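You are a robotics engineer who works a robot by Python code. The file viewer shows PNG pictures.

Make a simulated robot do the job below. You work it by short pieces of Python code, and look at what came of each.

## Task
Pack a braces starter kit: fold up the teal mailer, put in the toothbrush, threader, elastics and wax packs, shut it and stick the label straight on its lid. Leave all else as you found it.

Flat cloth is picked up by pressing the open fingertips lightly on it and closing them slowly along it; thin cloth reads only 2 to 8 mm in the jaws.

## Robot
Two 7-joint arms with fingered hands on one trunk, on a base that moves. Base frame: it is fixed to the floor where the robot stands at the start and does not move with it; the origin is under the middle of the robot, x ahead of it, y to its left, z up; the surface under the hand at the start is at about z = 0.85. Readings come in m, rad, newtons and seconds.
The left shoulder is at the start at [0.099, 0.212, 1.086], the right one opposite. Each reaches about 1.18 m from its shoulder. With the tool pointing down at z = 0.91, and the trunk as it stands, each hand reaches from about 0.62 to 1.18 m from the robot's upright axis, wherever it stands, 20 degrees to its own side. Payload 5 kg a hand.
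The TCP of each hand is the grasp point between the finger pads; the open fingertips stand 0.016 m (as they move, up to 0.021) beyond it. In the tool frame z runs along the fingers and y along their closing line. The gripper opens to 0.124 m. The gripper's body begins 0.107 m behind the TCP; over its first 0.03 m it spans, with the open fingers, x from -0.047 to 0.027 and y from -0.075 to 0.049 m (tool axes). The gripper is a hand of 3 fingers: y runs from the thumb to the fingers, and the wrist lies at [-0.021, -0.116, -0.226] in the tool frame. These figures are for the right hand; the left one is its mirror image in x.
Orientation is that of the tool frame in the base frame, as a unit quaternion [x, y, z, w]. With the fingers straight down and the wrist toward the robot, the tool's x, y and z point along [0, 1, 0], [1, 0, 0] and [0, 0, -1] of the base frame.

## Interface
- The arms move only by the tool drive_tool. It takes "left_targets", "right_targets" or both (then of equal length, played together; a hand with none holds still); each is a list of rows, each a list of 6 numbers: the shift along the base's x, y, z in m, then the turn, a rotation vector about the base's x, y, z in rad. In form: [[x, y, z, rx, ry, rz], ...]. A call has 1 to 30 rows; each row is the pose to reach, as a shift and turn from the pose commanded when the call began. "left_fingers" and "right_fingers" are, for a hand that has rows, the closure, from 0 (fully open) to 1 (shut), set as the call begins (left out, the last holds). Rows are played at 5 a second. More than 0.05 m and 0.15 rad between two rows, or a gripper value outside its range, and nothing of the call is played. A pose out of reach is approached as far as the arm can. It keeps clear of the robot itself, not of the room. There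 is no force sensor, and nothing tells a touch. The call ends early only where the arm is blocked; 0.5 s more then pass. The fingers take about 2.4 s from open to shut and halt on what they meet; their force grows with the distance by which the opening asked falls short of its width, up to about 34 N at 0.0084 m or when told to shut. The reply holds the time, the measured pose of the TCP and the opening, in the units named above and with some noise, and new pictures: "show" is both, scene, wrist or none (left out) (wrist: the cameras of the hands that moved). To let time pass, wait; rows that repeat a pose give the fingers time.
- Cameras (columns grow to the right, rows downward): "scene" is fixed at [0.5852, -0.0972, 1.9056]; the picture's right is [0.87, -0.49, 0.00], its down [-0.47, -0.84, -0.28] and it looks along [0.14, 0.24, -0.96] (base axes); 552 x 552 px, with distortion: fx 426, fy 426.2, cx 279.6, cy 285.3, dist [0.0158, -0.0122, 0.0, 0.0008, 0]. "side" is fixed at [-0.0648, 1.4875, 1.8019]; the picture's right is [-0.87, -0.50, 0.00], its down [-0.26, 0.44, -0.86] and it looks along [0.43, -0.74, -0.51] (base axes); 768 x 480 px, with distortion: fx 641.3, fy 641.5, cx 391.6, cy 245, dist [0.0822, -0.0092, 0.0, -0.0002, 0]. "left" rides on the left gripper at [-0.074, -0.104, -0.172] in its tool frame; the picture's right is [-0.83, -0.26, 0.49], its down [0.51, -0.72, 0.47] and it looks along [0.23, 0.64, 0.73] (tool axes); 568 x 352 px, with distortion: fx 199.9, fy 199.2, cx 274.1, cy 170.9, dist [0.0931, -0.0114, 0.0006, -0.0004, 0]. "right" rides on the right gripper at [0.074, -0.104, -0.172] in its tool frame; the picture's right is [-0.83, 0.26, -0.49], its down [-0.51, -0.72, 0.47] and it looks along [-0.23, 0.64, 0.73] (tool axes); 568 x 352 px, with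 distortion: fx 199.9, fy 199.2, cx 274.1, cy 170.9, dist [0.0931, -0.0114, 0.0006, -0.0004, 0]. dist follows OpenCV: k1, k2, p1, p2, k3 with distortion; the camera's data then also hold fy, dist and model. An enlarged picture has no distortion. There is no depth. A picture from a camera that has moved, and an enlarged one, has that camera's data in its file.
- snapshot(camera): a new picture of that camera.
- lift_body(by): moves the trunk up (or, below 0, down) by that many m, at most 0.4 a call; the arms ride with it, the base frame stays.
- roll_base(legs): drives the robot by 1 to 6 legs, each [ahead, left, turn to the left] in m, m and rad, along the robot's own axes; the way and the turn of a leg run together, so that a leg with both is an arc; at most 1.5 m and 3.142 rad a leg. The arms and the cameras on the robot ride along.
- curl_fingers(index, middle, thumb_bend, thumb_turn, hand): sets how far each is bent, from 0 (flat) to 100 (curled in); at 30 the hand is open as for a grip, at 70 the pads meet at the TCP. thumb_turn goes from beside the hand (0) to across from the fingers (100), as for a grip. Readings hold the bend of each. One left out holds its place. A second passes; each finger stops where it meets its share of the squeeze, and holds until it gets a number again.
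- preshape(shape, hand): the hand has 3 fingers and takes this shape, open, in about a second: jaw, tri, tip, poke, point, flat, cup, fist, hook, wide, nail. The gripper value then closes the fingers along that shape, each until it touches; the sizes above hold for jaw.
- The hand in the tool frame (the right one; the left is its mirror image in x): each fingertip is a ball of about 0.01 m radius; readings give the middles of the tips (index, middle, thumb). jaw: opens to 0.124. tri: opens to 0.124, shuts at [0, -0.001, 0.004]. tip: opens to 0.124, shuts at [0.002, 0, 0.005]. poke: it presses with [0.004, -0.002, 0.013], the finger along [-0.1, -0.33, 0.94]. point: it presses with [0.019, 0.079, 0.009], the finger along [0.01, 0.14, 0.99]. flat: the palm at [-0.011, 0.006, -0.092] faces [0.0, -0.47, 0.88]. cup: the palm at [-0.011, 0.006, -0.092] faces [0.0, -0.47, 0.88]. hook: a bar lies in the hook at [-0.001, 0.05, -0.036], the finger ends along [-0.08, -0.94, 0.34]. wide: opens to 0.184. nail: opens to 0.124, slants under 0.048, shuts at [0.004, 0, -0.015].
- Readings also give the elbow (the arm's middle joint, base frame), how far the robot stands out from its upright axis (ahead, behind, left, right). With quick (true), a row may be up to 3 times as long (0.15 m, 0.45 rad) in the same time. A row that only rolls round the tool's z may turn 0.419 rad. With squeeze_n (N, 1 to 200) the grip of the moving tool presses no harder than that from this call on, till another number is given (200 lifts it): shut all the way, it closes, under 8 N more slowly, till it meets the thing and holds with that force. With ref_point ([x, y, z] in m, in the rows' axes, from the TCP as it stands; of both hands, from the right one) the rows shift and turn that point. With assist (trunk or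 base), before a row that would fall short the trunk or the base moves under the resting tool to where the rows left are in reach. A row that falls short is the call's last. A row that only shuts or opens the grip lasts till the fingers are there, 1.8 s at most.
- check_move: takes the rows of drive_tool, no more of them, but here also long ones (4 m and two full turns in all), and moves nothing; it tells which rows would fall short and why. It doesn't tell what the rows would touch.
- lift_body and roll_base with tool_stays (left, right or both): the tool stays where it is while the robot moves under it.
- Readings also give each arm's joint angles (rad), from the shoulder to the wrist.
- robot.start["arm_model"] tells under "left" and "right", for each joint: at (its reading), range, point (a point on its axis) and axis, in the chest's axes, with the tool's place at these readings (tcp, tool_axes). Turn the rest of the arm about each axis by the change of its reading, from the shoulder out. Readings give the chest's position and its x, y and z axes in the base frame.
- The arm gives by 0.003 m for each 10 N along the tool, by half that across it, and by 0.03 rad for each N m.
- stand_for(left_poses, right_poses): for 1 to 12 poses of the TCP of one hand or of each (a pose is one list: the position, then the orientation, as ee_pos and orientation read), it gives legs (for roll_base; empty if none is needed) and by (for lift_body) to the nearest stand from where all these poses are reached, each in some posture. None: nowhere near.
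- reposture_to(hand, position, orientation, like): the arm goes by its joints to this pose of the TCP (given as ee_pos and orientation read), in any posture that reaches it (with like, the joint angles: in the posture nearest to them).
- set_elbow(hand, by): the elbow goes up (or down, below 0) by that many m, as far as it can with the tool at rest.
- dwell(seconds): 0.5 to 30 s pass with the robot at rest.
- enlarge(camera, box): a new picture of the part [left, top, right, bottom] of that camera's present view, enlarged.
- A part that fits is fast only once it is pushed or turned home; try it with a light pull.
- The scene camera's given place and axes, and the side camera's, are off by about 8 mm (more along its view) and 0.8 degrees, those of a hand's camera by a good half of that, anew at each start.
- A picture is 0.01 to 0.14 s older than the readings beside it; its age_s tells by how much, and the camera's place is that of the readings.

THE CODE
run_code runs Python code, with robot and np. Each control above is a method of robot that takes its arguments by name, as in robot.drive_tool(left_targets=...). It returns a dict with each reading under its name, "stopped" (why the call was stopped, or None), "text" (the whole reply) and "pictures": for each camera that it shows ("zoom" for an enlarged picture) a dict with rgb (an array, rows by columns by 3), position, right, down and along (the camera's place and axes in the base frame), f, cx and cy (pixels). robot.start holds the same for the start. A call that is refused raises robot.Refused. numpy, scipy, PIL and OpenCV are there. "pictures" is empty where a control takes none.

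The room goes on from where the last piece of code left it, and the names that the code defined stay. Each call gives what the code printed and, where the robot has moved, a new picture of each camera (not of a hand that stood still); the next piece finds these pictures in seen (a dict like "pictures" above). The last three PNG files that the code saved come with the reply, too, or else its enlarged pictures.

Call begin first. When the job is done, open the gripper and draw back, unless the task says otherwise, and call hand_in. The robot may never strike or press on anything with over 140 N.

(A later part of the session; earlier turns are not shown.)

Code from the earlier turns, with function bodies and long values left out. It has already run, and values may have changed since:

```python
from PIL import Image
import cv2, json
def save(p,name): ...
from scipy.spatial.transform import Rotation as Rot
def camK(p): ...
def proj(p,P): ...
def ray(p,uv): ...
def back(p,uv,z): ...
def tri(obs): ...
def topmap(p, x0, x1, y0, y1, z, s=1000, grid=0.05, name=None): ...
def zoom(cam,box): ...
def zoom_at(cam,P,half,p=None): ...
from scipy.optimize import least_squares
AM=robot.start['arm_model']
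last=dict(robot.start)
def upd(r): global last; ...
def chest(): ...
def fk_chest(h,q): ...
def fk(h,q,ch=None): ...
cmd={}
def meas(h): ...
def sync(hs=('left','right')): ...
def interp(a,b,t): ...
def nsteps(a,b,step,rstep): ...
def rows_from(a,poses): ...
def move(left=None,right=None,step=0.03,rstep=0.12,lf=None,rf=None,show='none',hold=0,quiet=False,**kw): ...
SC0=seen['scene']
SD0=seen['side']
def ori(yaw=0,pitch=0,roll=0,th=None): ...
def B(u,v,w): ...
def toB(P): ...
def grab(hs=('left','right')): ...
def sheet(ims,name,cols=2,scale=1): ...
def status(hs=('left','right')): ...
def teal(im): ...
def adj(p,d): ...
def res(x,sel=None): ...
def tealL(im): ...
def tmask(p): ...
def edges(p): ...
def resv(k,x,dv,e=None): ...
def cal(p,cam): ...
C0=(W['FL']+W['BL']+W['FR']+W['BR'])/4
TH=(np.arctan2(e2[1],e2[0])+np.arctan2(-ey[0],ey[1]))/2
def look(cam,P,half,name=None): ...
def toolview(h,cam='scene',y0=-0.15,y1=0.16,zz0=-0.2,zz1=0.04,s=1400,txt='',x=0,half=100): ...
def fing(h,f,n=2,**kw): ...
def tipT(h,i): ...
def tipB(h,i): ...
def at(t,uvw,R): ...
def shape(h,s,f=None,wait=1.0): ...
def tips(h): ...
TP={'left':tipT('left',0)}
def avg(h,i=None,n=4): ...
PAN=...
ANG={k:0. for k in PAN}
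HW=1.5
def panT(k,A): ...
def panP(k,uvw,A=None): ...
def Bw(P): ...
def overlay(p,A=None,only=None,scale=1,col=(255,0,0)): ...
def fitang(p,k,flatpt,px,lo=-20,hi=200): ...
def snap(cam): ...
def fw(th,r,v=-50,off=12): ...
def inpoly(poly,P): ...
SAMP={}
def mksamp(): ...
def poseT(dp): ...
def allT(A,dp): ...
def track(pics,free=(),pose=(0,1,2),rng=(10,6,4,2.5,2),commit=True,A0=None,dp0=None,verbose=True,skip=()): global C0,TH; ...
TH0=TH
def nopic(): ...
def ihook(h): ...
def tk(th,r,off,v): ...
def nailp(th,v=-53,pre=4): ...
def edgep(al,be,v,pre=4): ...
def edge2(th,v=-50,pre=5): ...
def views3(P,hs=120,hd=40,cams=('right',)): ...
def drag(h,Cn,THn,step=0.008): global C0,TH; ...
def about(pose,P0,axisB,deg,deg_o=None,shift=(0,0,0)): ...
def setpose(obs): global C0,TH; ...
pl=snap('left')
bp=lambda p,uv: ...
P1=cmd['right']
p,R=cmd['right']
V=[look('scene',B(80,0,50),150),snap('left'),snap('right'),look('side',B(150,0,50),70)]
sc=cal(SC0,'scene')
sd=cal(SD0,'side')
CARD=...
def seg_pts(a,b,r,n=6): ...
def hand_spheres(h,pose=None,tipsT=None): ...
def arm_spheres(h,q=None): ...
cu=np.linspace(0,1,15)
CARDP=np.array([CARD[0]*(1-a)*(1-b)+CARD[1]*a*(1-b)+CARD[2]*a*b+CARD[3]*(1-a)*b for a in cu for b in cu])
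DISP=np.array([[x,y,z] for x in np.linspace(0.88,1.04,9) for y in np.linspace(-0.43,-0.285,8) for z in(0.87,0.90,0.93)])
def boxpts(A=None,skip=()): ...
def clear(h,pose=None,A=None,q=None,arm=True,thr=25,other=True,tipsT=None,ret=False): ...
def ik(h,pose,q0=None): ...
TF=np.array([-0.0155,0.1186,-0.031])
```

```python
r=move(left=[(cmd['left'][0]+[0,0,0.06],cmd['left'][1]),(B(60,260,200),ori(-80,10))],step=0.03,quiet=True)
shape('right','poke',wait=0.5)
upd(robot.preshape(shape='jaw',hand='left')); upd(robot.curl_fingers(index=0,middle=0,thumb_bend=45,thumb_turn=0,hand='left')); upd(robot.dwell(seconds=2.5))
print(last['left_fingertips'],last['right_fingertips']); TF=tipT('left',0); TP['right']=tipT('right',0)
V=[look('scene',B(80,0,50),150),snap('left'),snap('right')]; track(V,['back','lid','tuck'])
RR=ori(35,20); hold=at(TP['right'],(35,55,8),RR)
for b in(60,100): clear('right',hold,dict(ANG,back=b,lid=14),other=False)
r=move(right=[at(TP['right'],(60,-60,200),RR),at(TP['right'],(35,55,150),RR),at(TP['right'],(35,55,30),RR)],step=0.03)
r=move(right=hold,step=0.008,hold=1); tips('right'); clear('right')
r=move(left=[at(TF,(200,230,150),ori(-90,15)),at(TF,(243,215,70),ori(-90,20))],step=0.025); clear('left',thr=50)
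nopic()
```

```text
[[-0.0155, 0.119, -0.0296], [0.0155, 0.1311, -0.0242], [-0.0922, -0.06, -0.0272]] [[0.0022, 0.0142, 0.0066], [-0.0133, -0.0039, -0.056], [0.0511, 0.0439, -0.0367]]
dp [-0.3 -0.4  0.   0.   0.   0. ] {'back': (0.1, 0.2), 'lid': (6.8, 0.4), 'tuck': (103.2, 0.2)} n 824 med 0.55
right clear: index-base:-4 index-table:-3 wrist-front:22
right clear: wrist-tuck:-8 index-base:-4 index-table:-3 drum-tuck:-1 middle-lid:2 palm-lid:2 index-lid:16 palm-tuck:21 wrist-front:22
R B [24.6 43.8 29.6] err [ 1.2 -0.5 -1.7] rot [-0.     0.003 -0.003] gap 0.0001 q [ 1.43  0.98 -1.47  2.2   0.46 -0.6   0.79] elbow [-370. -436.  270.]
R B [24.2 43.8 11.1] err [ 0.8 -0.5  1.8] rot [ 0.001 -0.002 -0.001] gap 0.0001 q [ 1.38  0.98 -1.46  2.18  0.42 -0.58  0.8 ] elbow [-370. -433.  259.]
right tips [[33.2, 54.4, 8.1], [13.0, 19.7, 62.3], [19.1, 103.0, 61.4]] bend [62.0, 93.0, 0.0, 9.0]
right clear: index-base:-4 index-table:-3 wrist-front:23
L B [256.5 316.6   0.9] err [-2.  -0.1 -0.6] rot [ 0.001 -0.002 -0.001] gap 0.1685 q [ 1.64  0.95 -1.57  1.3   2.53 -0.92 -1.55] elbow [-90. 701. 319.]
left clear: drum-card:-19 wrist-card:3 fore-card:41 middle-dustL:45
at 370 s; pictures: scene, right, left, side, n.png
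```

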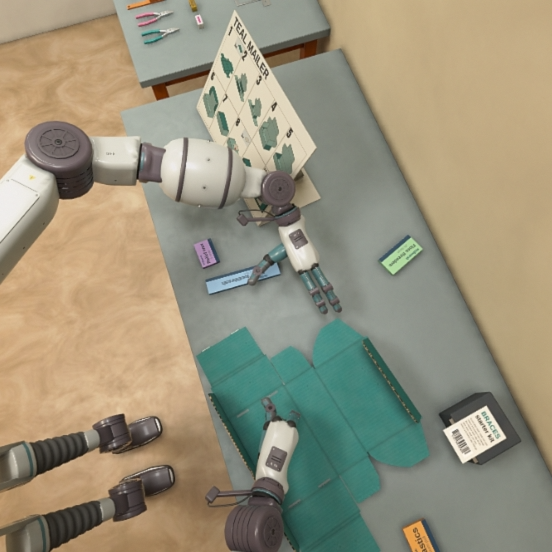

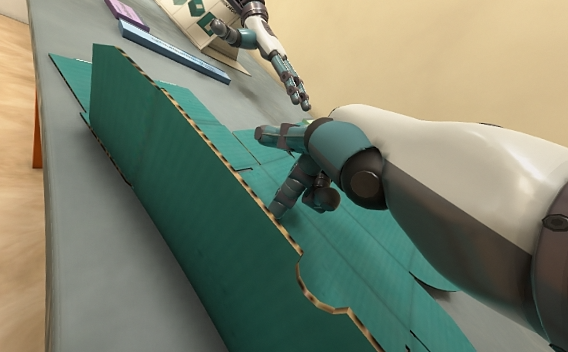

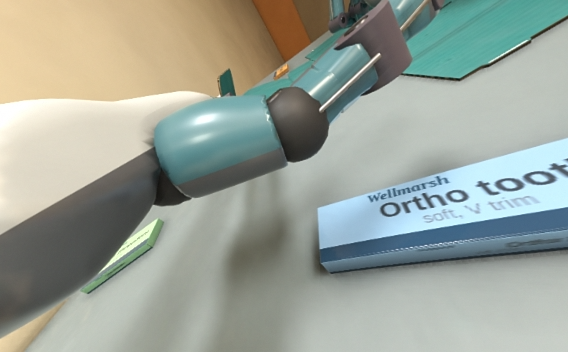

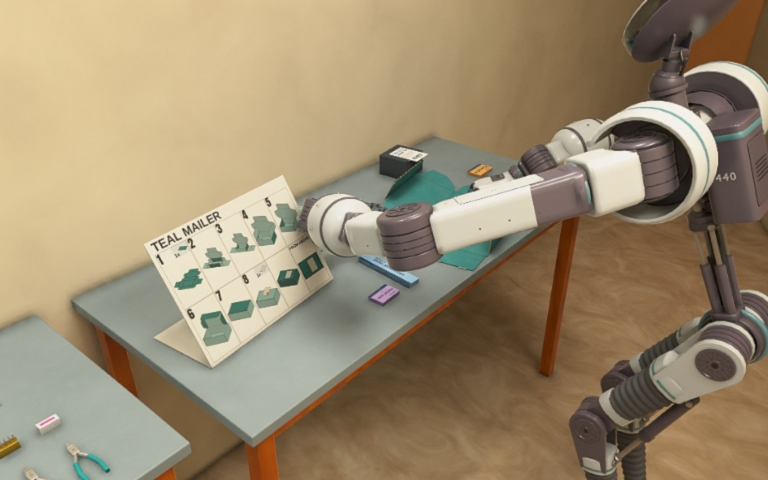

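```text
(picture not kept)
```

```python
def bk(th,r,v,off=11.5):
    t=np.radians(th); return (78.3+r*np.cos(t)+off*np.sin(t),v,1.5+r*np.sin(t)-off*np.cos(t))
path=[((243,205,60),-72,20,7),((243,205,15),-72,21,7),((238,160,15),-74,21,8),((220,112,19),-82,23,11),((200,92,24),-92,25,15),(bk(25,112,92),-100,28,22),(bk(35,112,92),-106,30,31),(bk(50,112,92),-108,30,46),(bk(75,112,92),-108,28,71),(bk(100,112,92),-105,25,96)]
q=None
for P,yw,pt,b in path:
    ps=at(TF,P,ori(yw,pt)); q,e,er=ik('left',ps,q); print(np.round(P),np.round(q,2),round(e,1),end=' '); clear('left',ps,dict(ANG,back=b,lid=10),q=q,thr=20)
V=[look('scene',B(80,0,50),150),snap('left'),snap('right')]; track(V,['back','lid','tuck'],A0=dict(ANG,back=6))
nopic()
```

```text
[243 205  60] [ 1.66  1.08 -1.68  1.59  2.46 -0.47 -1.3 ] 0.0 left clear: middle-dustL:13 index-dustL:20
[243 205  15] [ 1.54  1.04 -1.61  1.52  2.53 -0.47 -1.43] 0.0 left clear: middle-table:3 index-table:4 thumb-table:18 index-dustL:19
[238 160  15] [ 1.57  0.98 -1.64  1.52  2.5  -0.45 -1.39] 0.0 left clear: index-dustL:3 middle-table:3 index-table:4 middle-dustL:11 thumb-table:18
[220 112  19] [ 1.55  0.89 -1.59  1.45  2.53 -0.56 -1.48] 0.0 left clear: index-dustL:-8 middle-dustL:-2 index-table:8 middle-table:8 index-lid:10 thumb-table:17 thumb-inL:20
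[200  92  24] [ 1.53  0.81 -1.54  1.33  2.56 -0.76 -1.6 ] 0.0 left clear: index-dustL:-8 middle-dustL:-2 palm-dustL:-1 index-lid:3 index-table:13 middle-table:13 middle-lid:14 thumb-table:17
[185.  92.  38.] [ 1.53  0.76 -1.51  1.23  2.61 -0.95 -1.7 ] 0.0 left clear: index-dustL:-5 palm-dustL:-1 index-lid:0 middle-dustL:6 middle-lid:12
[177.  92.  56.] [ 1.54  0.71 -1.5   1.16  2.62 -1.08 -1.75] 0.0 left clear: index-lid:-2 index-dustL:-1 palm-dustL:5 middle-lid:14 middle-dustL:17
[159.  92.  80.] [ 1.57  0.74 -1.5   1.23  2.61 -1.09 -1.72] 0.0 left clear: index-lid:-2 index-dustL:2 palm-dustL:17 middle-lid:18
[118.  92. 107.] [ 1.61  0.83 -1.53  1.43  2.57 -0.99 -1.62] 0.0 left clear: index-lid:-2 index-dustL:4
[ 70.  92. 114.] [ 1.64  0.94 -1.58  1.66  2.49 -0.83 -1.5 ] 0.0 left clear: index-lid:-2 index-dustL:5
dp [-2.9 -0.8  0.4  0.   0.   0. ] {'back': (7.7, 0.1), 'lid': (5.5, 0.2), 'tuck': (103.0, 0.1)} n 880 med 0.53
at 370 s; pictures: n.png
```

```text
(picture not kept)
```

```python
r=move(right=(cmd['right'][0]+[0,0,-0.003],cmd['right'][1]),quiet=True)
W1=[at(TF,P,ori(yw,pt)) for P,yw,pt,b in path]
r=move(left=W1[:2],step=0.015,rstep=0.06,hold=1); tips('left'); clear('left',thr=30)
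r=move(left=W1[2:5],step=0.01,rstep=0.05,hold=1); tips('left'); tips('right')
def V4(P=(80,0,50)): return [look('scene',B(*P),150),snap('left'),snap('right'),look('side',B(*P),70)]
V=V4(); track(V,['back','lid','tuck','dustL'],A0=dict(ANG,back=18,lid=8,dustL=5))
r=move(left=W1[5:8],step=0.01,rstep=0.05,hold=1); tips('left'); tips('right'); clear('left',thr=30)
V=V4(); track(V,['back','lid','tuck','dustL'],A0=dict(ANG,back=46,lid=12,dustL=0))
sheet([overlay(V[0]),overlay(V[3])],'a.png')
```

```text
L B [225.5 302.7 -55.3] err [-1.2 -2.7 -0. ] rot [-0.005 -0.003  0.002] gap 0.169 q [ 1.51  1.05 -1.57  1.55  2.48 -0.45 -1.38] elbow [-124.  741.  299.]
left tips [[241.8, 202.7, 15.5], [275.4, 199.8, 14.9], [89.5, 307.2, 31.9]] bend [0.0, 0.0, 39.0, 7.0]
left clear: middle-table:4 index-table:5 index-dustL:14 middle-dustL:18 thumb-table:18 thumb-inL:25 palm-table:30
L B [216.9 183.6 -52. ] err [-1.9 -3.1  1.1] rot [-0.003 -0.    -0.001] gap 0.169 q [ 1.47  0.81 -1.45  1.36  2.47 -0.76 -1.54] elbow [-72. 655. 253.]
left tips [[197.8, 88.8, 29.3], [228.5, 74.8, 25.7], [91.1, 240.5, 32.1]] bend [0.0, 0.0, 39.0, 7.0]
right tips [[19.8, 48.2, 12.2], [15.1, 22.0, 66.3], [20.1, 106.2, 65.4]] bend [73.0, 93.0, 0.0, 9.0]
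dp [ 0.3 -0.2 -0.1  0.   0.   0. ] {'back': (19.0, 0.1), 'lid': (9.3, 0.2), 'tuck': (105.7, 0.2), 'dustL': (6.9, 0.2)} n 961 med 0.5
L B [199.6 169.8  -3.2] err [-1.  -1.9  2. ] rot [-0.005  0.002  0.012] gap 0.1623 q [ 1.47  0.74 -1.34  1.26  2.48 -1.1  -1.63] elbow [-57. 623. 244.]
left tips [[153.9, 96.5, 68.8], [184.5, 68.8, 83.8], [95.2, 264.6, 75.9]] bend [9.0, 0.0, 39.0, 7.0]
right tips [[19.5, 48.3, 12.1], [14.9, 22.1, 66.2], [19.7, 106.4, 65.3]] bend [73.0, 93.0, 0.0, 9.0]
left clear: palm-dustL:5 middle-dustL:15 middle-lid:24 index-dustL:26 index-lid:26
dp [0.5 0.  0.  0.  0.  0. ] {'back': (48.4, 0.1), 'lid': (14.2, 0.2), 'tuck': (102.9, 0.1), 'dustL': (1.5, 0.2)} n 1069 med 0.5
at 381 s; pictures: scene, left, side, a.png
```

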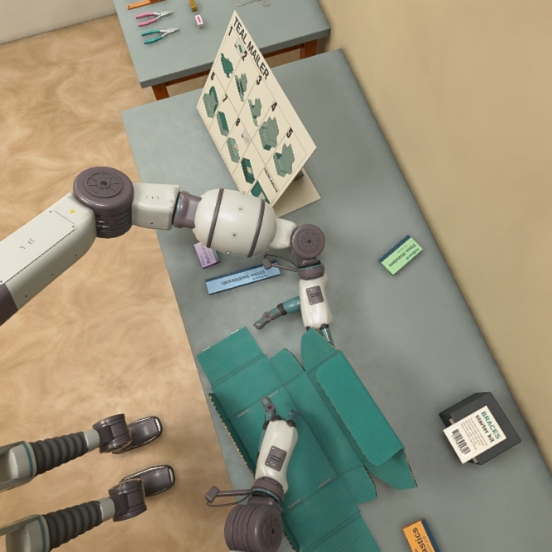

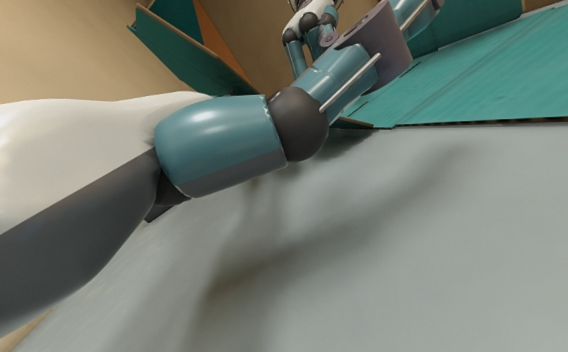

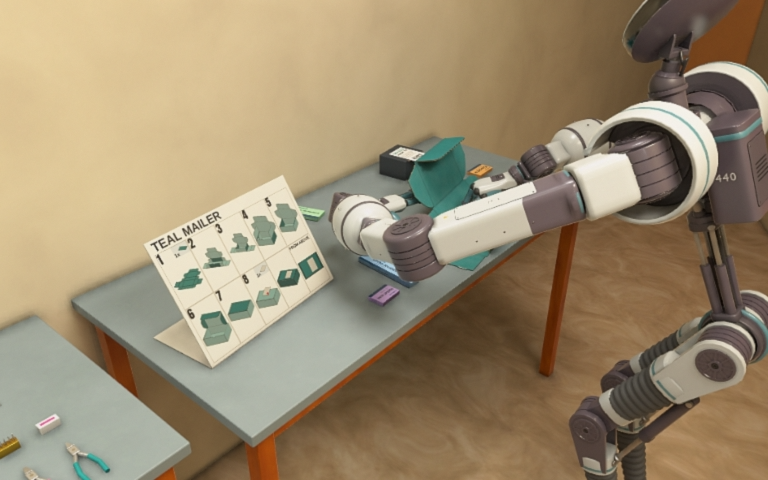

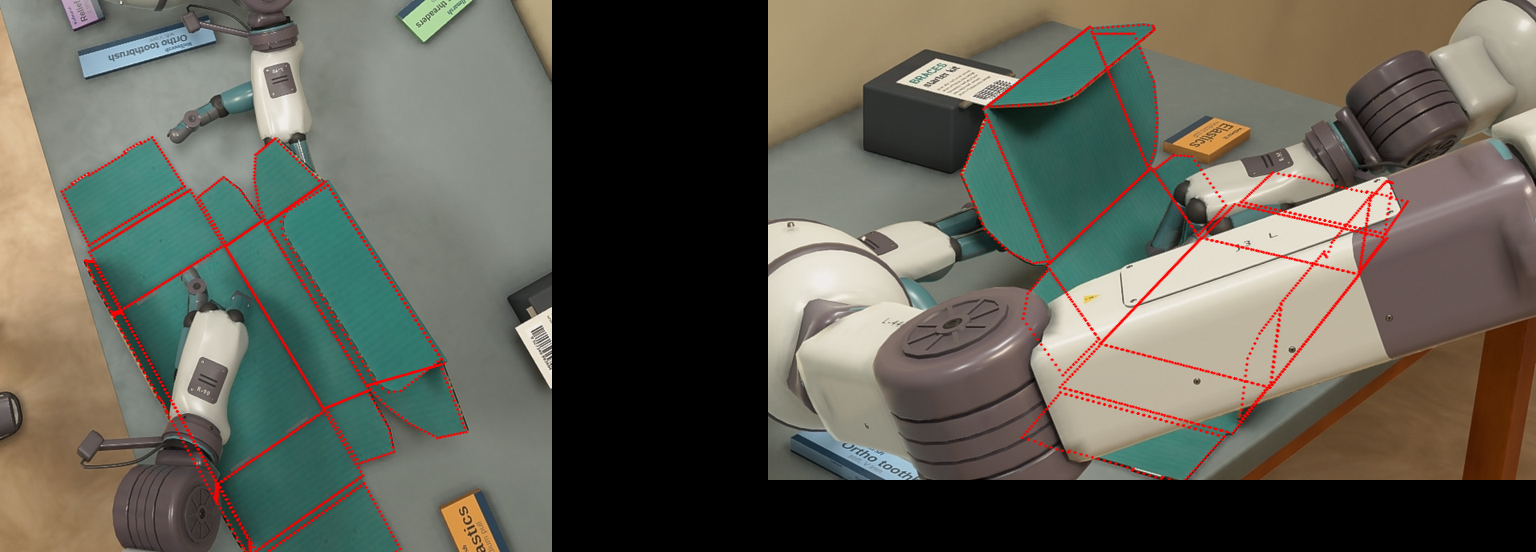

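```python
r=move(left=[at(TF,bk(t,rr,92),ori(-108,pt)) for t,rr,pt in[(60,108,29),(72,104,28),(84,100,27)]],step=0.01,rstep=0.05,hold=1); tips('left')
V=V4(); track(V,['back','lid','tuck','dustL'],A0=dict(ANG,back=80,lid=14)); clear('right',thr=30)
r=move(left=[at(TF,bk(t,rr,92),ori(-108,pt)) for t,rr,pt in[(92,100,27)]],step=0.01,rstep=0.05,hold=1); tips('left')
V=V4(); track(V,['back','lid','tuck','dustL'],A0=dict(ANG,back=ANG['back']+7)); clear('right',thr=30)
upd(robot.dwell(seconds=3))
r=move(left=[at(TF,bk(t,100,92),ori(-108,28)) for t in(80,68,56,44)],step=0.012,hold=1); tips('left')
V=V4(); track(V,['back','lid','tuck','dustL'],A0=dict(ANG,back=55,lid=7),rng=(15,10,6,4,2.5,2))
sheet([overlay(V[0]),overlay(V[3])],'a.png')
```

```text
L B [144.  172.9  19. ] err [ 0.4 -2.4 -0.4] rot [-0.005  0.005  0.006] gap 0.161 q [ 1.49  0.85 -1.37  1.5   2.42 -0.98 -1.52] elbow [-79. 670. 267.]
left tips [[93.8, 96.4, 92.8], [127.1, 67.7, 100.7], [39.3, 264.4, 101.5]] bend [5.0, 0.0, 39.0, 7.0]
dp [-0.3 -0.4  0.   0.   0.   0. ] {'back': (85.2, 0.1), 'lid': (11.6, 0.2), 'tuck': (102.4, 0.3), 'dustL': (1.5, 0.2)} n 872 med 0.48
right clear: index-base:0 index-table:1 wrist-front:27
L B [128.9 171.9  21.7] err [-0.7 -3.3  0.3] rot [-0.011  0.009  0.005] gap 0.1609 q [ 1.48  0.87 -1.37  1.55  2.41 -0.96 -1.5 ] elbow [-81. 679. 267.]
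left tips [[80.3, 97.3, 91.3], [112.3, 67.2, 104.0], [24.9, 264.0, 104.2]] bend [7.0, 0.0, 39.0, 7.0]
dp [ 0.2 -0.1 -0.   0.   0.   0. ] {'back': (93.7, 0.2), 'lid': (11.6, 0.2), 'tuck': (101.9, 0.2), 'dustL': (1.9, 0.2)} n 864 med 0.5
right clear: index-base:0 index-table:1 middle-lid:14 palm-lid:15 wrist-tuck:17 drum-tuck:21 wrist-front:27 index-lid:28
L B [200.5 170.5 -15.8] err [-0.7 -3.4  3.5] rot [-0.003  0.001  0.002] gap 0.1686 q [ 1.48  0.73 -1.35  1.25  2.45 -1.1  -1.63] elbow [-53. 620. 243.]
left tips [[158.5, 89.2, 66.0], [183.3, 66.6, 67.4], [96.3, 263.6, 65.5]] bend [0.0, 0.0, 39.0, 7.0]
dp [0.1 0.4 0.  0.  0.  0. ] {'back': (57.8, 0.1), 'lid': (8.4, 0.2), 'tuck': (103.1, 0.1), 'dustL': (0.6, 0.2)} n 1074 med 0.49
at 390 s; pictures: scene, left, side, a.png
```

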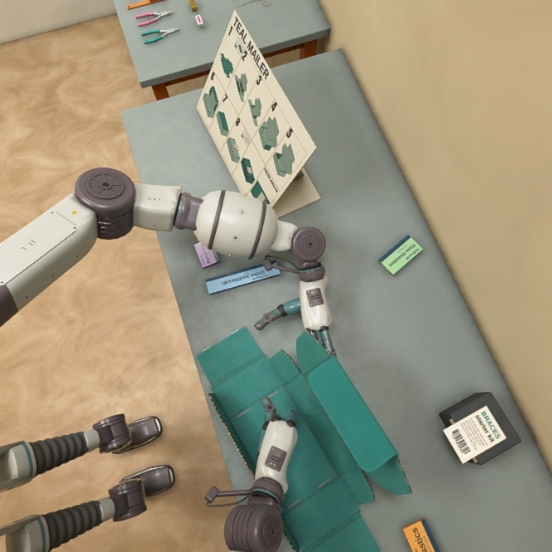

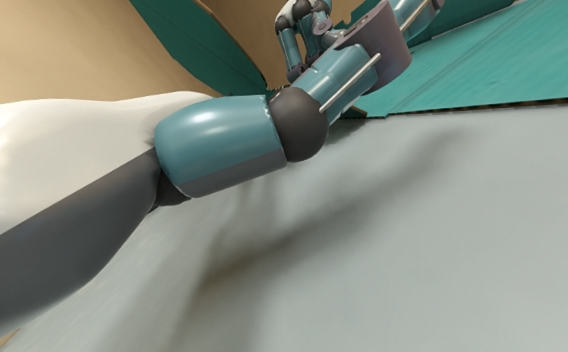

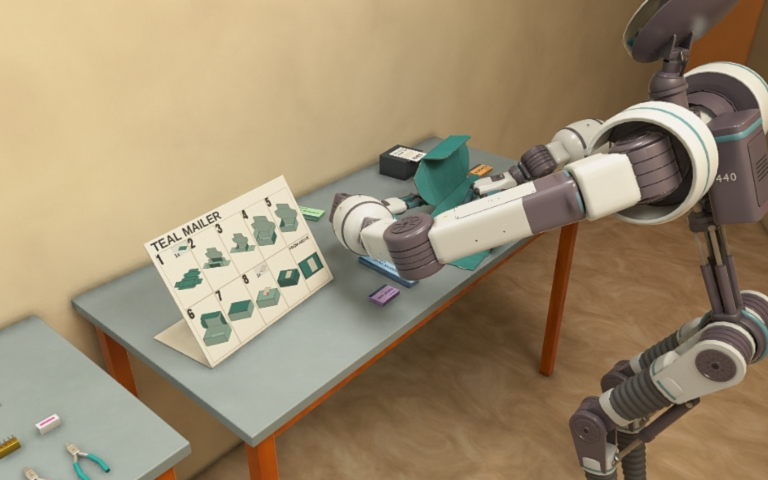

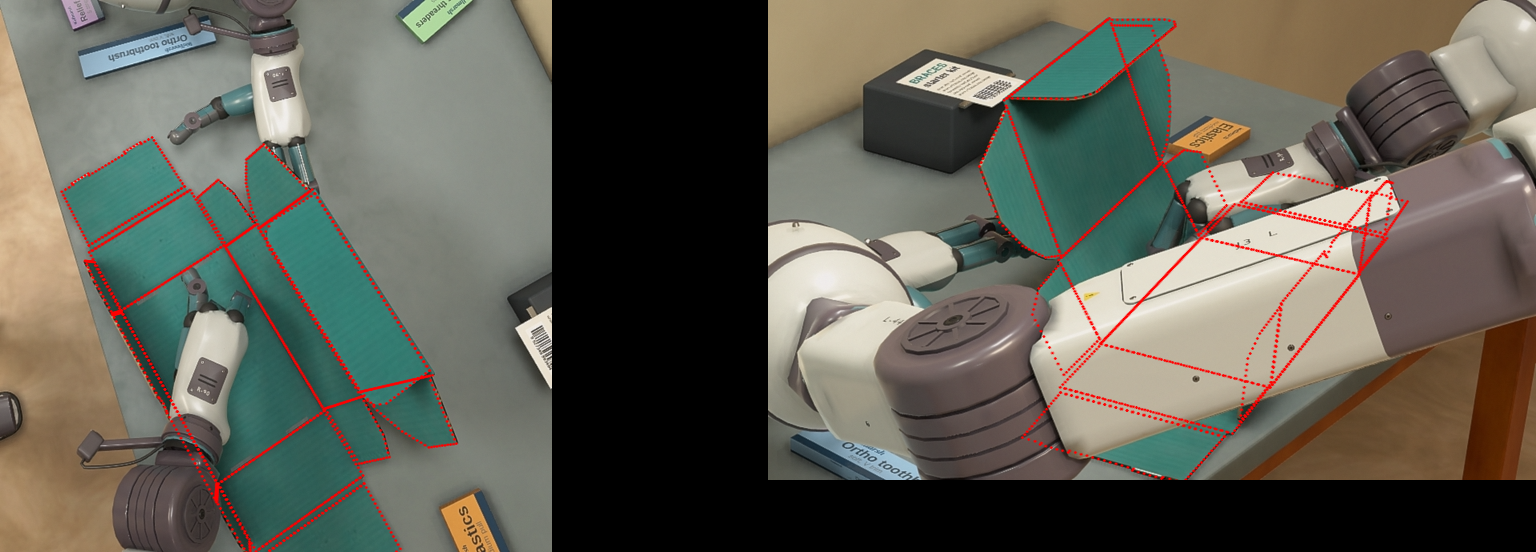

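```python
p,R=cmd['right']
r=move(right=[(p+[0,0,0.05],R),at(TP['right'],(-30,0,150),ori(30,15)),at(TP['right'],(-90,-60,180),ori(30,10))],step=0.025)
upd(robot.preshape(shape='jaw',hand='right')); upd(robot.curl_fingers(index=0,middle=0,thumb_bend=45,thumb_turn=0,hand='right')); upd(robot.dwell(seconds=2.5))
r=upd(robot.roll_base(legs=[[-0.15,-0.05,0]],tool_stays='left')); print(r['stopped'],last['robot x, y, heading']); status(); sync()
print(last['right_fingertips']); TM=tipT('right',1)
V=V4(); track(V,['back','lid','tuck'])
for yw,pt in[(20,0),(30,0),(20,10)]:
    ps=at(TM,(-91,85,14),ori(yw,pt)); q,e,er=ik('right',ps); print(np.round(q,2),e,end=' '); clear('right',ps,dict(ANG,back=130,lid=9),q=q,thr=30)
nopic()
```

```text
R B [-91.6 -63.3 179.4] err [10.4  6.1 -4.6] rot [ 0.008 -0.004  0.007] gap 0.0001 q [ 1.72  1.38 -1.42  2.51  1.05 -0.79  0.55] elbow [-511. -490.  396.]
None [-0.1272, -0.0017, -0.181]
L B [203.  170.2 -17. ] err [ 1.9 -3.3  2.3] rot [-0.     0.003  0.004] gap 0.1687 q [ 1.59  0.41 -1.32  0.52  2.47 -1.46 -1.82] elbow [-122.  460.  255.]
R B [-218.4  -77.8  179.2] err [-116.4   -8.3   -4.8] rot [ 0.008 -0.004  0.007] gap 0.168 q [ 1.72  1.38 -1.42  2.51  1.06 -0.8   0.55] elbow [-636. -503.  397.]
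[[0.0166, 0.1191, -0.0299], [-0.0145, 0.1309, -0.0241], [0.1275, -0.0111, -0.0957]]
dp [-0.3 -0.3  0.   0.   0.   0. ] {'back': (57.6, 0.1), 'lid': (8.3, 0.2), 'tuck': (103.1, 0.2)} n 1178 med 0.52
[ 1.38  0.89 -1.53  2.41  0.45 -1.21  1.05] 0.0038887685264086874 right clear: middle-front:2 middle-table:3 middle-base:7 index-table:9 middle-efL:22 index-efL:23 index-front:23 middle-sideL:27 index-base:28 index-sideL:30
[ 1.44  0.97 -1.54  2.37  0.58 -1.02  0.83] 0.002992626516495213 right clear: middle-front:2 middle-table:3 middle-base:7 index-table:9 middle-efL:22 index-front:27 middle-sideL:27 index-efL:28 middle-tuck:28
[ 1.2   0.93 -1.47  2.4   0.16 -1.08  1.08] 0.004406220789889601 right clear: middle-front:2 middle-table:3 index-table:7 middle-base:7 middle-efL:22 index-efL:24 index-front:24 middle-sideL:27 index-base:28 index-sideL:29
at 401 s; pictures: scene, right, side, n.png
```

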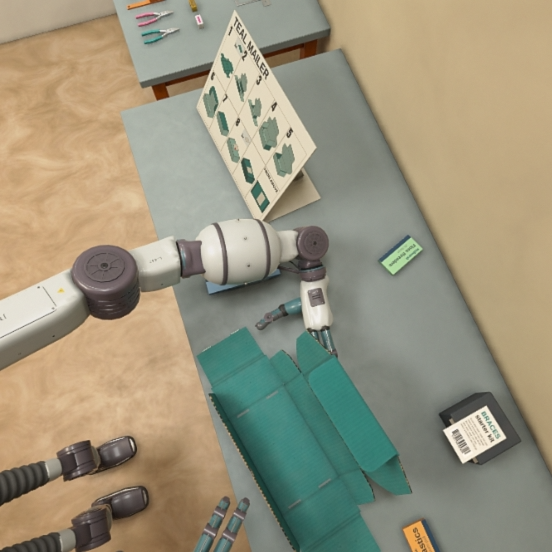

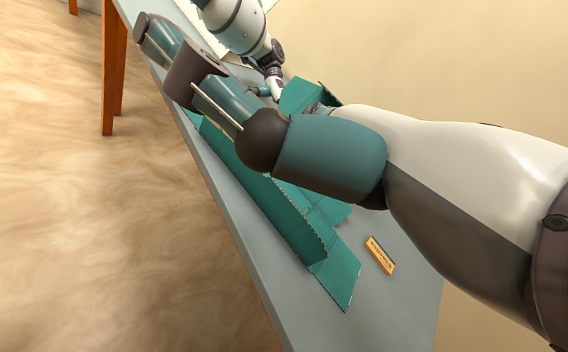

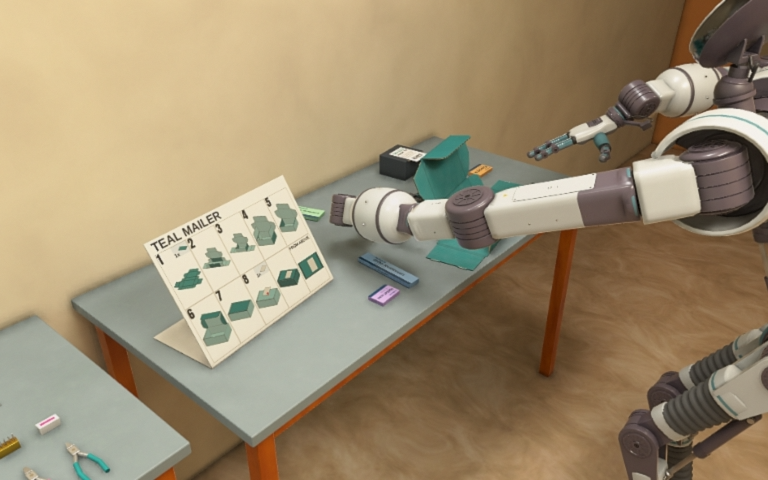

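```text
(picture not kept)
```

```python
RR=ori(25,0)
r=move(right=[at(TM,(-130,40,140),RR),at(TM,(-115,85,50),RR),at(TM,(-100,85,16),RR),at(TM,(-90.5,85,15),RR)],step=0.015,hold=1); tips('right')
r=move(left=[at(TF,bk(48,76,92),ori(-108,26)),at(TF,bk(60,74,92),ori(-108,26))],step=0.01,hold=1,quiet=True); clear('left',thr=20)
ims=[]
for seg in[(72,84,96),(106,116),(124,131)]:
    r=move(left=[at(TF,bk(t,73,92),ori(-108,24)) for t in seg],step=0.008,rstep=0.05,hold=1,quiet=True); print(seg,np.round(tipB('left',0),1),np.round(tipB('right',1),1))
    V=V4(); A,dp=track(V,['back','lid','tuck','front'],pose=(0,1,2,3,5),A0=dict(ANG,back=seg[-1]-5),rng=(15,10,6,4,2.5,2)); ims.append(V[3])
    if abs(dp[5])>8 or abs(dp[2])>4: break
sheet([overlay(V[0]),V[3]],'a.png')
```

```text
R B [-219.3  -72.2  173.7] err [  -4.1 -115.   182.8] rot [ 0.091 -0.143  0.094] gap 0.168 q [ 1.71  1.36 -1.42  2.51  1.05 -0.81  0.56] elbow [-632. -501.  392.]
right tips [[-130.7, -1.3, 223.3], [-104.0, -21.7, 219.3], [-306.9, 23.4, 267.3]] bend [0.0, 0.0, 39.0, 8.0]
left clear: index-back:-2 index-dustL:1 index-lid:1 index-ebL:2 middle-lid:19
(72, 84, 96) [82.1 91.7 74.9] [-104.3  -21.8  219.5]
dp [ -9.8 -10.6   3.5  -2.1   0.    3.4] {'back': (99.9, 0.6), 'lid': (-4.5, 1.0), 'tuck': (104.8, 1.0), 'front': (76.0, 0.5)} n 345 med 0.85
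(106, 116) [52.3 92.4 83. ] [-95.   -5.5 219.5]
dp [-9.6 -0.8  1.5  1.9  0.   2.4] {'back': (102.3, 0.5), 'lid': (2.0, 0.7), 'tuck': (133.8, 2.4), 'front': (72.1, 0.5)} n 276 med 1.01
(124, 131) [37.2 93.5 64.8] [-85.7  -2.4 219.5]
dp [ 5.7  2.6 -0.1  0.3  0.   3.9] {'back': (132.8, 0.5), 'lid': (8.4, 0.8), 'tuck': (122.9, 0.9), 'front': (69.3, 0.5)} n 188 med 0.95
at 410 s; pictures: scene, right, left, side, a.png
```

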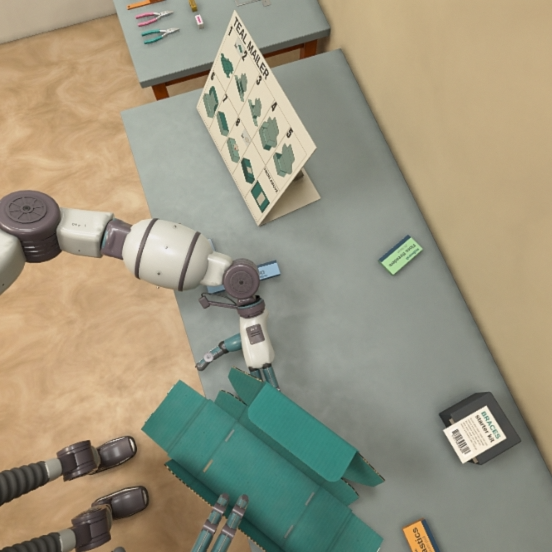

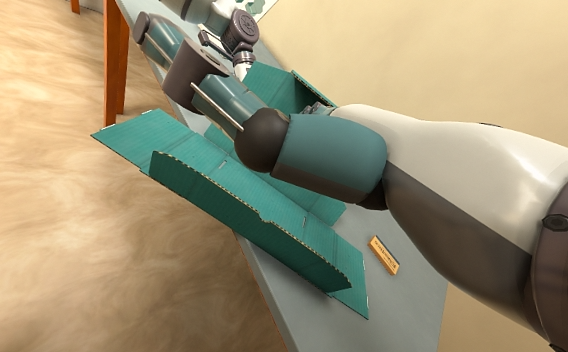

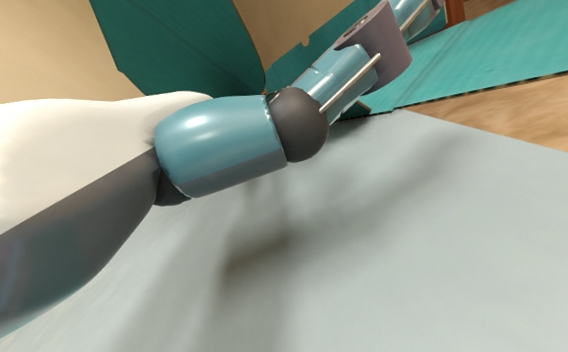

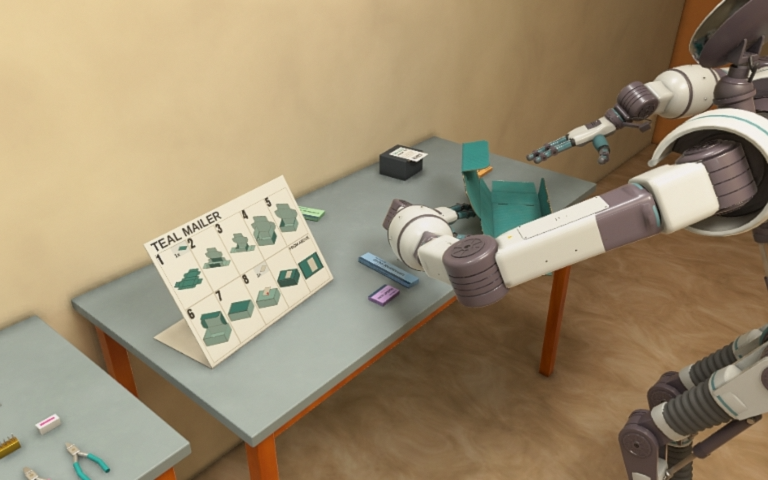

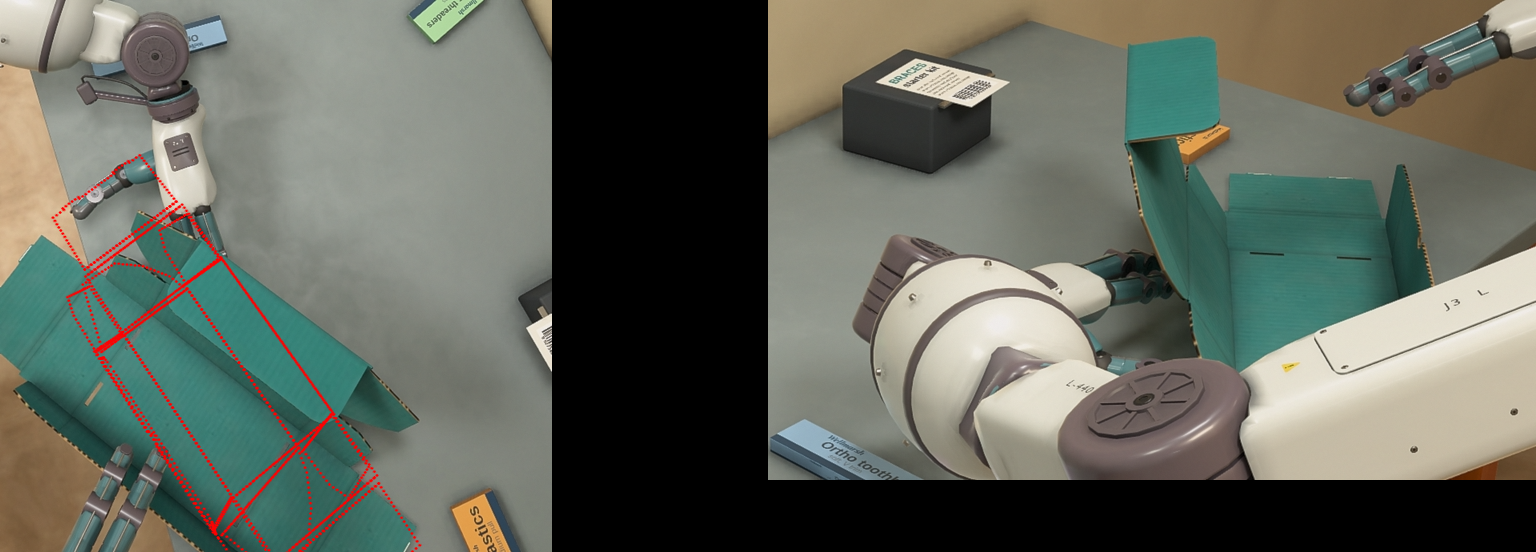

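```python
class Short(Exception): pass
_move=move
def move(left=None,right=None,tol=0.014,**kw):
    r=_move(left=left,right=right,**kw)
    extra=[l for l in r['text'].split('\n') if not l.startswith(('clock','left_','right_','left j','right j','trunk t','robot x','stands','chest'))]
    if extra: print('TEXT:',extra)
    if not r['ok']: raise Short('stopped')
    for h,w in(('left',left),('right',right)):
        if w is None: continue
        p,R=meas(h)
        if np.linalg.norm(p-cmd[h][0])>tol or (R*cmd[h][1].inv()).magnitude()>0.08:
            status([h]); sync([h]); raise Short(h+' fell short')
    return r
_track=track
class Lost(Exception): pass
sync(['right'])
p,R=cmd['left']; r=move(left=(p+[0.03,0.02,0],R),step=0.01,quiet=True)
zs=look('scene',np.array([0.45,-0.2,0.85]),125); save(zs,'a.png'); pr=snap('right'); Image.fromarray(cv2.resize(np.asarray(pr['rgb']),None,fx=2,fy=2)).save('b.png')
```

```text
at 411 s; pictures: scene, left, side, a.png, b.png
```

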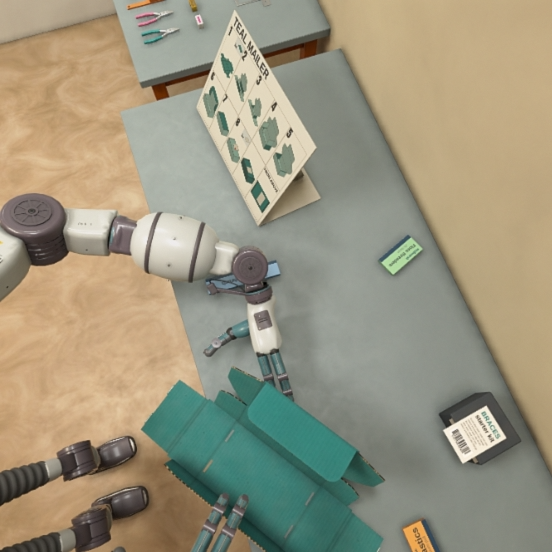

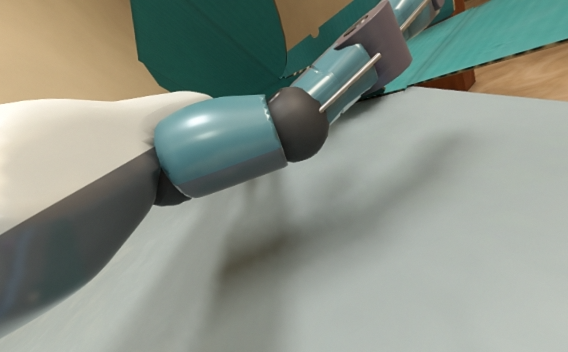

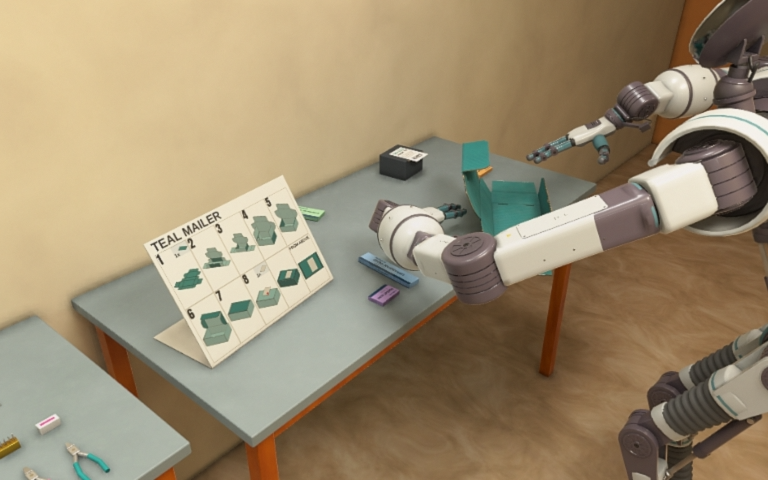

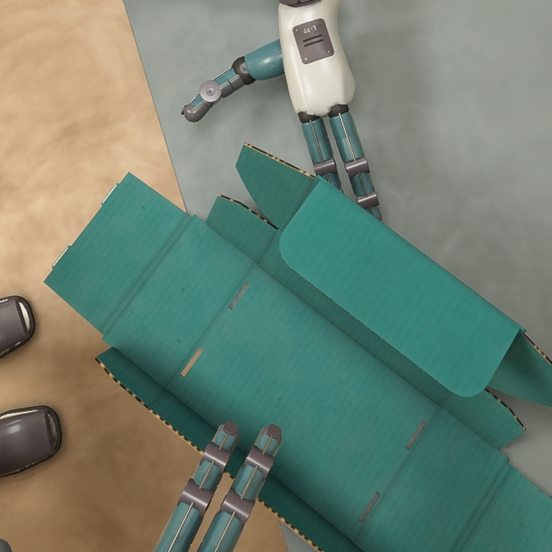

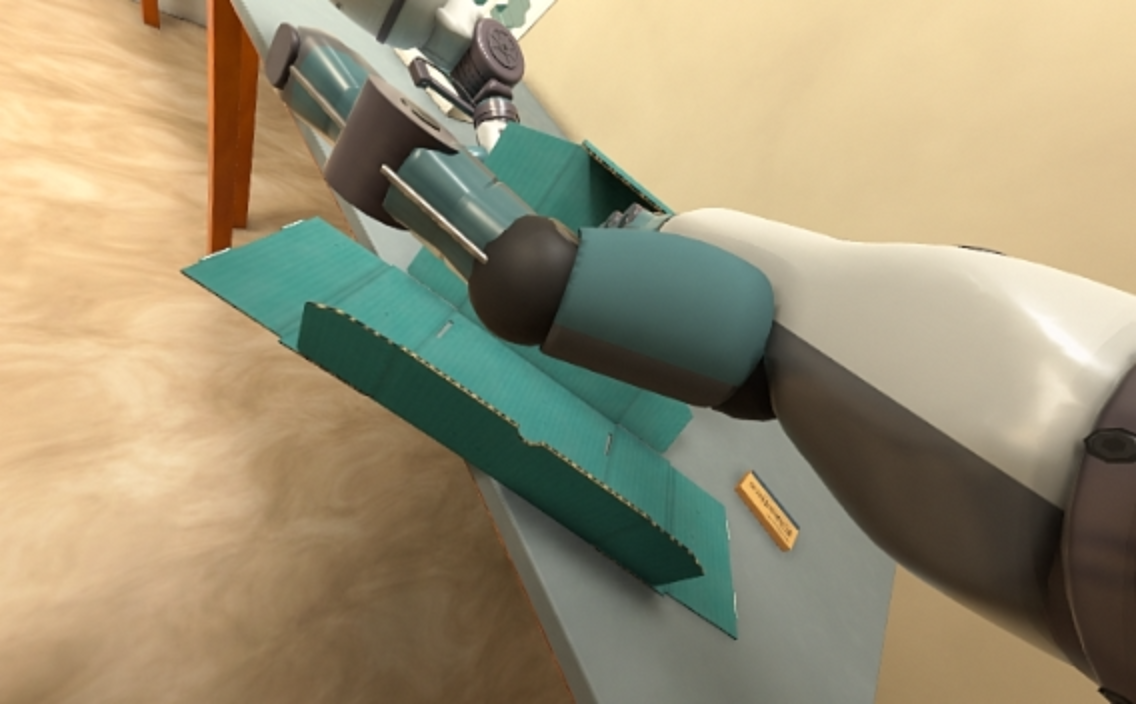

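```python
setpose([(bp(zs,(240,296)),(40.5,114.5)),(bp(zs,(191,362)),(-40.5,114.5)),(bp(zs,(416,434)),(40.5,-114.5)),(bp(zs,(371,507)),(-40.5,-114.5))])
ANG.update(front=89,back=58,lid=8,tuck=103,dustL=0)
def track(pics,free=(),nmin=500,commit=True,**kw):
    global C0,TH
    import io,contextlib
    buf=io.StringIO()
    with contextlib.redirect_stdout(buf): A,dp=_track(pics,free,commit=False,**kw)
    s=buf.getvalue().strip(); print(s.replace('np.float64','')); n=int(s.split(' n ')[1].split()[0]); med=float(s.split('med')[1])
    if commit:
        if n<nmin or med>0.8: raise Lost(s)
        C0=B(dp[0],dp[1],0); TH+=np.radians(dp[2]); ANG.update(A)
    return A,dp
V=V4(); track(V,['back','lid','tuck','front']); print(C0,np.degrees(TH))
p,R=cmd['left']; r=move(left=[(p+[0.02,0.06,0.02],R),(np.array([0.62,0.12,1.08]),ori(-70,15,th=TH0))],step=0.025); clear('left',thr=60)
p,R=cmd['right']; r=move(right=[(p+[0.04,-0.02,0.02],R)],step=0.02)
shape('right','jaw',0.55)
RR=ori(0,0); G=np.array([-78.3,-35,55]); Z3=np.array([0,0,0.004])
for d in(110,0):
    ps=at(Z3,G+[0,0,d],RR); q,e,er=ik('right',ps); print(np.round(q,2),e,end=' '); clear('right',ps,q=q,thr=30)
print(last['right_fingertips']); Image.fromarray(overlay(V[0])).save('a.png')
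```

```text
pose [ 0.474 -0.215  0.851] 24.276616545653376 res [[0.2, -0.7], [-0.2, 0.8], [0.1, 0.7], [-0.1, -0.7]]
dp [ 0.2  1.  -0.   0.   0.   0. ] {'back': (58.1, 0.1), 'lid': (8.2, 0.2), 'tuck': (102.7, 0.3), 'front': (87.4, 0.1)} n 1217 med 0.5
[ 0.4737 -0.214   0.851 ] 24.25049981980925
L B [268.8 246.1 228.6] err [-1.8  1.7 -0.4] rot [ 0.003 -0.002 -0.007] gap 0.1692 q [ 1.75  1.16 -1.28  1.76  2.11 -0.96 -0.82] elbow [136. 799. 382.]
left clear: 
R B [-109.6  -18.9  194.5] err [0.  1.7 0.6] rot [0.001 0.002 0.002] gap 0.168 q [ 1.75  1.33 -1.38  2.41  1.18 -0.82  0.46] elbow [-664. -231.  393.]
[ 1.78  1.17 -1.41  2.31  1.13 -1.05  0.62] 0.0010677875530116618 right clear: 
[ 1.6   1.15 -1.48  2.26  0.9  -0.92  0.66] 0.001696672644947743 right clear: thumb-front:20 index-front:29 middle-front:29
[[0.0085, 0.0375, 0.0049], [-0.0166, 0.0379, 0.0046], [-0.0005, -0.0384, 0.0046]]
at 421 s; pictures: scene, right, left, side, a.png
```

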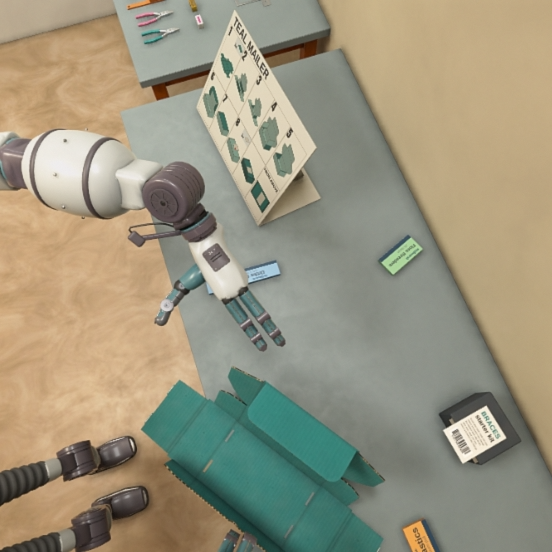

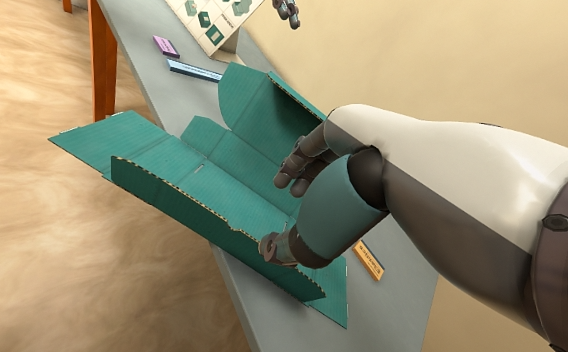

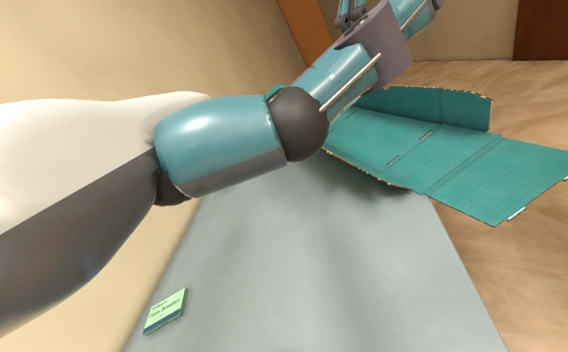

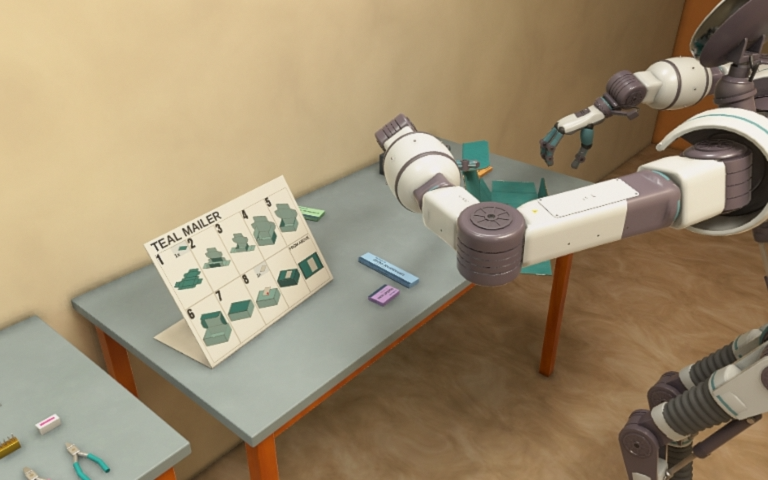

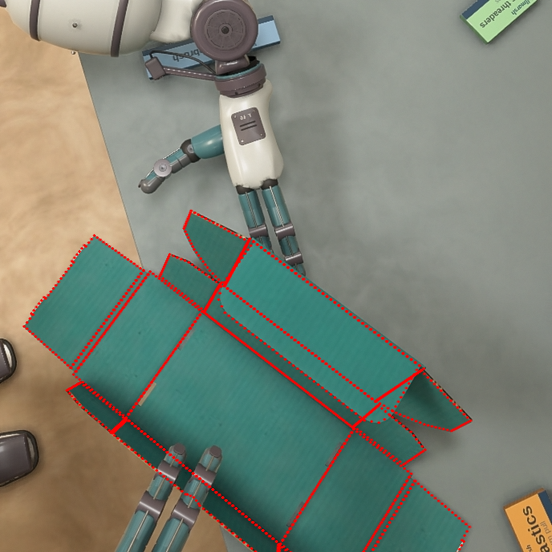

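```python
G=np.array([-80,-30,45])
r=move(right=[at(Z3,G+[0,0,120],RR),at(Z3,G+[0,0,50],RR),at(Z3,G,RR)],step=0.02,hold=1)
fing('right',1.0,8,squeeze_n=25); print(last['right_finger_gap'],last['right_fingertips'])
V=V4(); track(V,['front'])
r=move(right=(cmd['right'][0]+[0,0,0.005],cmd['right'][1]),quiet=True)
Cs=C0.copy(); Ts=TH
for f in(0.25,0.5,0.75,1):
    drag('right',Cs[:2]+(np.array([0.62,-0.14])-Cs[:2])*f,Ts+(np.radians(-10.3)-Ts)*f,step=0.012)
    V=V4(); track(V,['front','back'],pose=(0,1,2,3,5),rng=(20,12,8,5,3,2)); print(C0,np.degrees(TH))
Image.fromarray(overlay(V[0])).save('a.png')
```

```text
R B [-80.  -30.   48.1] err [-0.   0.  -0.9] rot [-0.003  0.002  0.002] gap 0.0541 q [ 1.61  1.14 -1.52  2.26  0.87 -0.91  0.68] elbow [-588. -239.  340.]
0.0 [[0.0048, 0.0055, 0.0056], [-0.0148, 0.0068, 0.0037], [-0.0009, -0.0113, 0.003]]
dp [-2.8 -0.1  1.3  0.   0.   0. ] {'front': (88.1, 0.1)} n 996 med 0.69
R B [-77.9 -27.   53.9] err [-0.   1.1 -0.1] rot [-0.002  0.004 -0.004] gap 0.0 q [ 1.59  1.03 -1.47  2.25  0.76 -1.07  0.92] elbow [-536. -317.  321.]
dp [-4.2  5.   2.5  3.2  0.   2.2] {'front': (89.3, 0.1), 'back': (55.7, 0.1)} n 1144 med 0.42
[ 0.503  -0.1929  0.851 ] 19.06281848476152
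R B [-76.4 -28.6  54.5] err [-1.4  1.2  0.5] rot [-0.002  0.004 -0.005] gap 0.0 q [ 1.6   0.9  -1.46  2.2   0.67 -1.25  1.15] elbow [-466. -388.  298.]
dp [-1.   0.8  0.4  2.3  0.   1.8] {'front': (90.1, 0.1), 'back': (54.4, 0.1)} n 1165 med 0.51
[ 0.5445 -0.177   0.851 ] 8.021677339026951
R B [-74.8 -29.6  55.1] err [-0.6  0.5  1.1] rot [-0.003  0.    -0.002] gap 0.0 q [ 1.6   0.77 -1.46  2.13  0.63 -1.39  1.31] elbow [-390. -437.  287.]
dp [-0.1 -0.4 -0.2  3.2  0.   2.2] {'front': (90.6, 0.2), 'back': (53.6, 0.1)} n 1157 med 0.5
[ 0.5827 -0.1592  0.851 ] -1.549727594100359
R B [-74.6 -28.2  54. ] err [-0.6  1.8  0. ] rot [-0.004 -0.001 -0.005] gap 0.0 q [ 1.6   0.63 -1.44  2.03  0.6  -1.53  1.43] elbow [-316. -465.  274.]
dp [-0.9  2.6  0.6  2.9  0.   1.8] {'front': (90.5, 0.1), 'back': (53.6, 0.1)} n 1254 med 0.51
[ 0.6196 -0.1373  0.851 ] -9.733800440986062
at 435 s; pictures: scene, right, side, a.png
```

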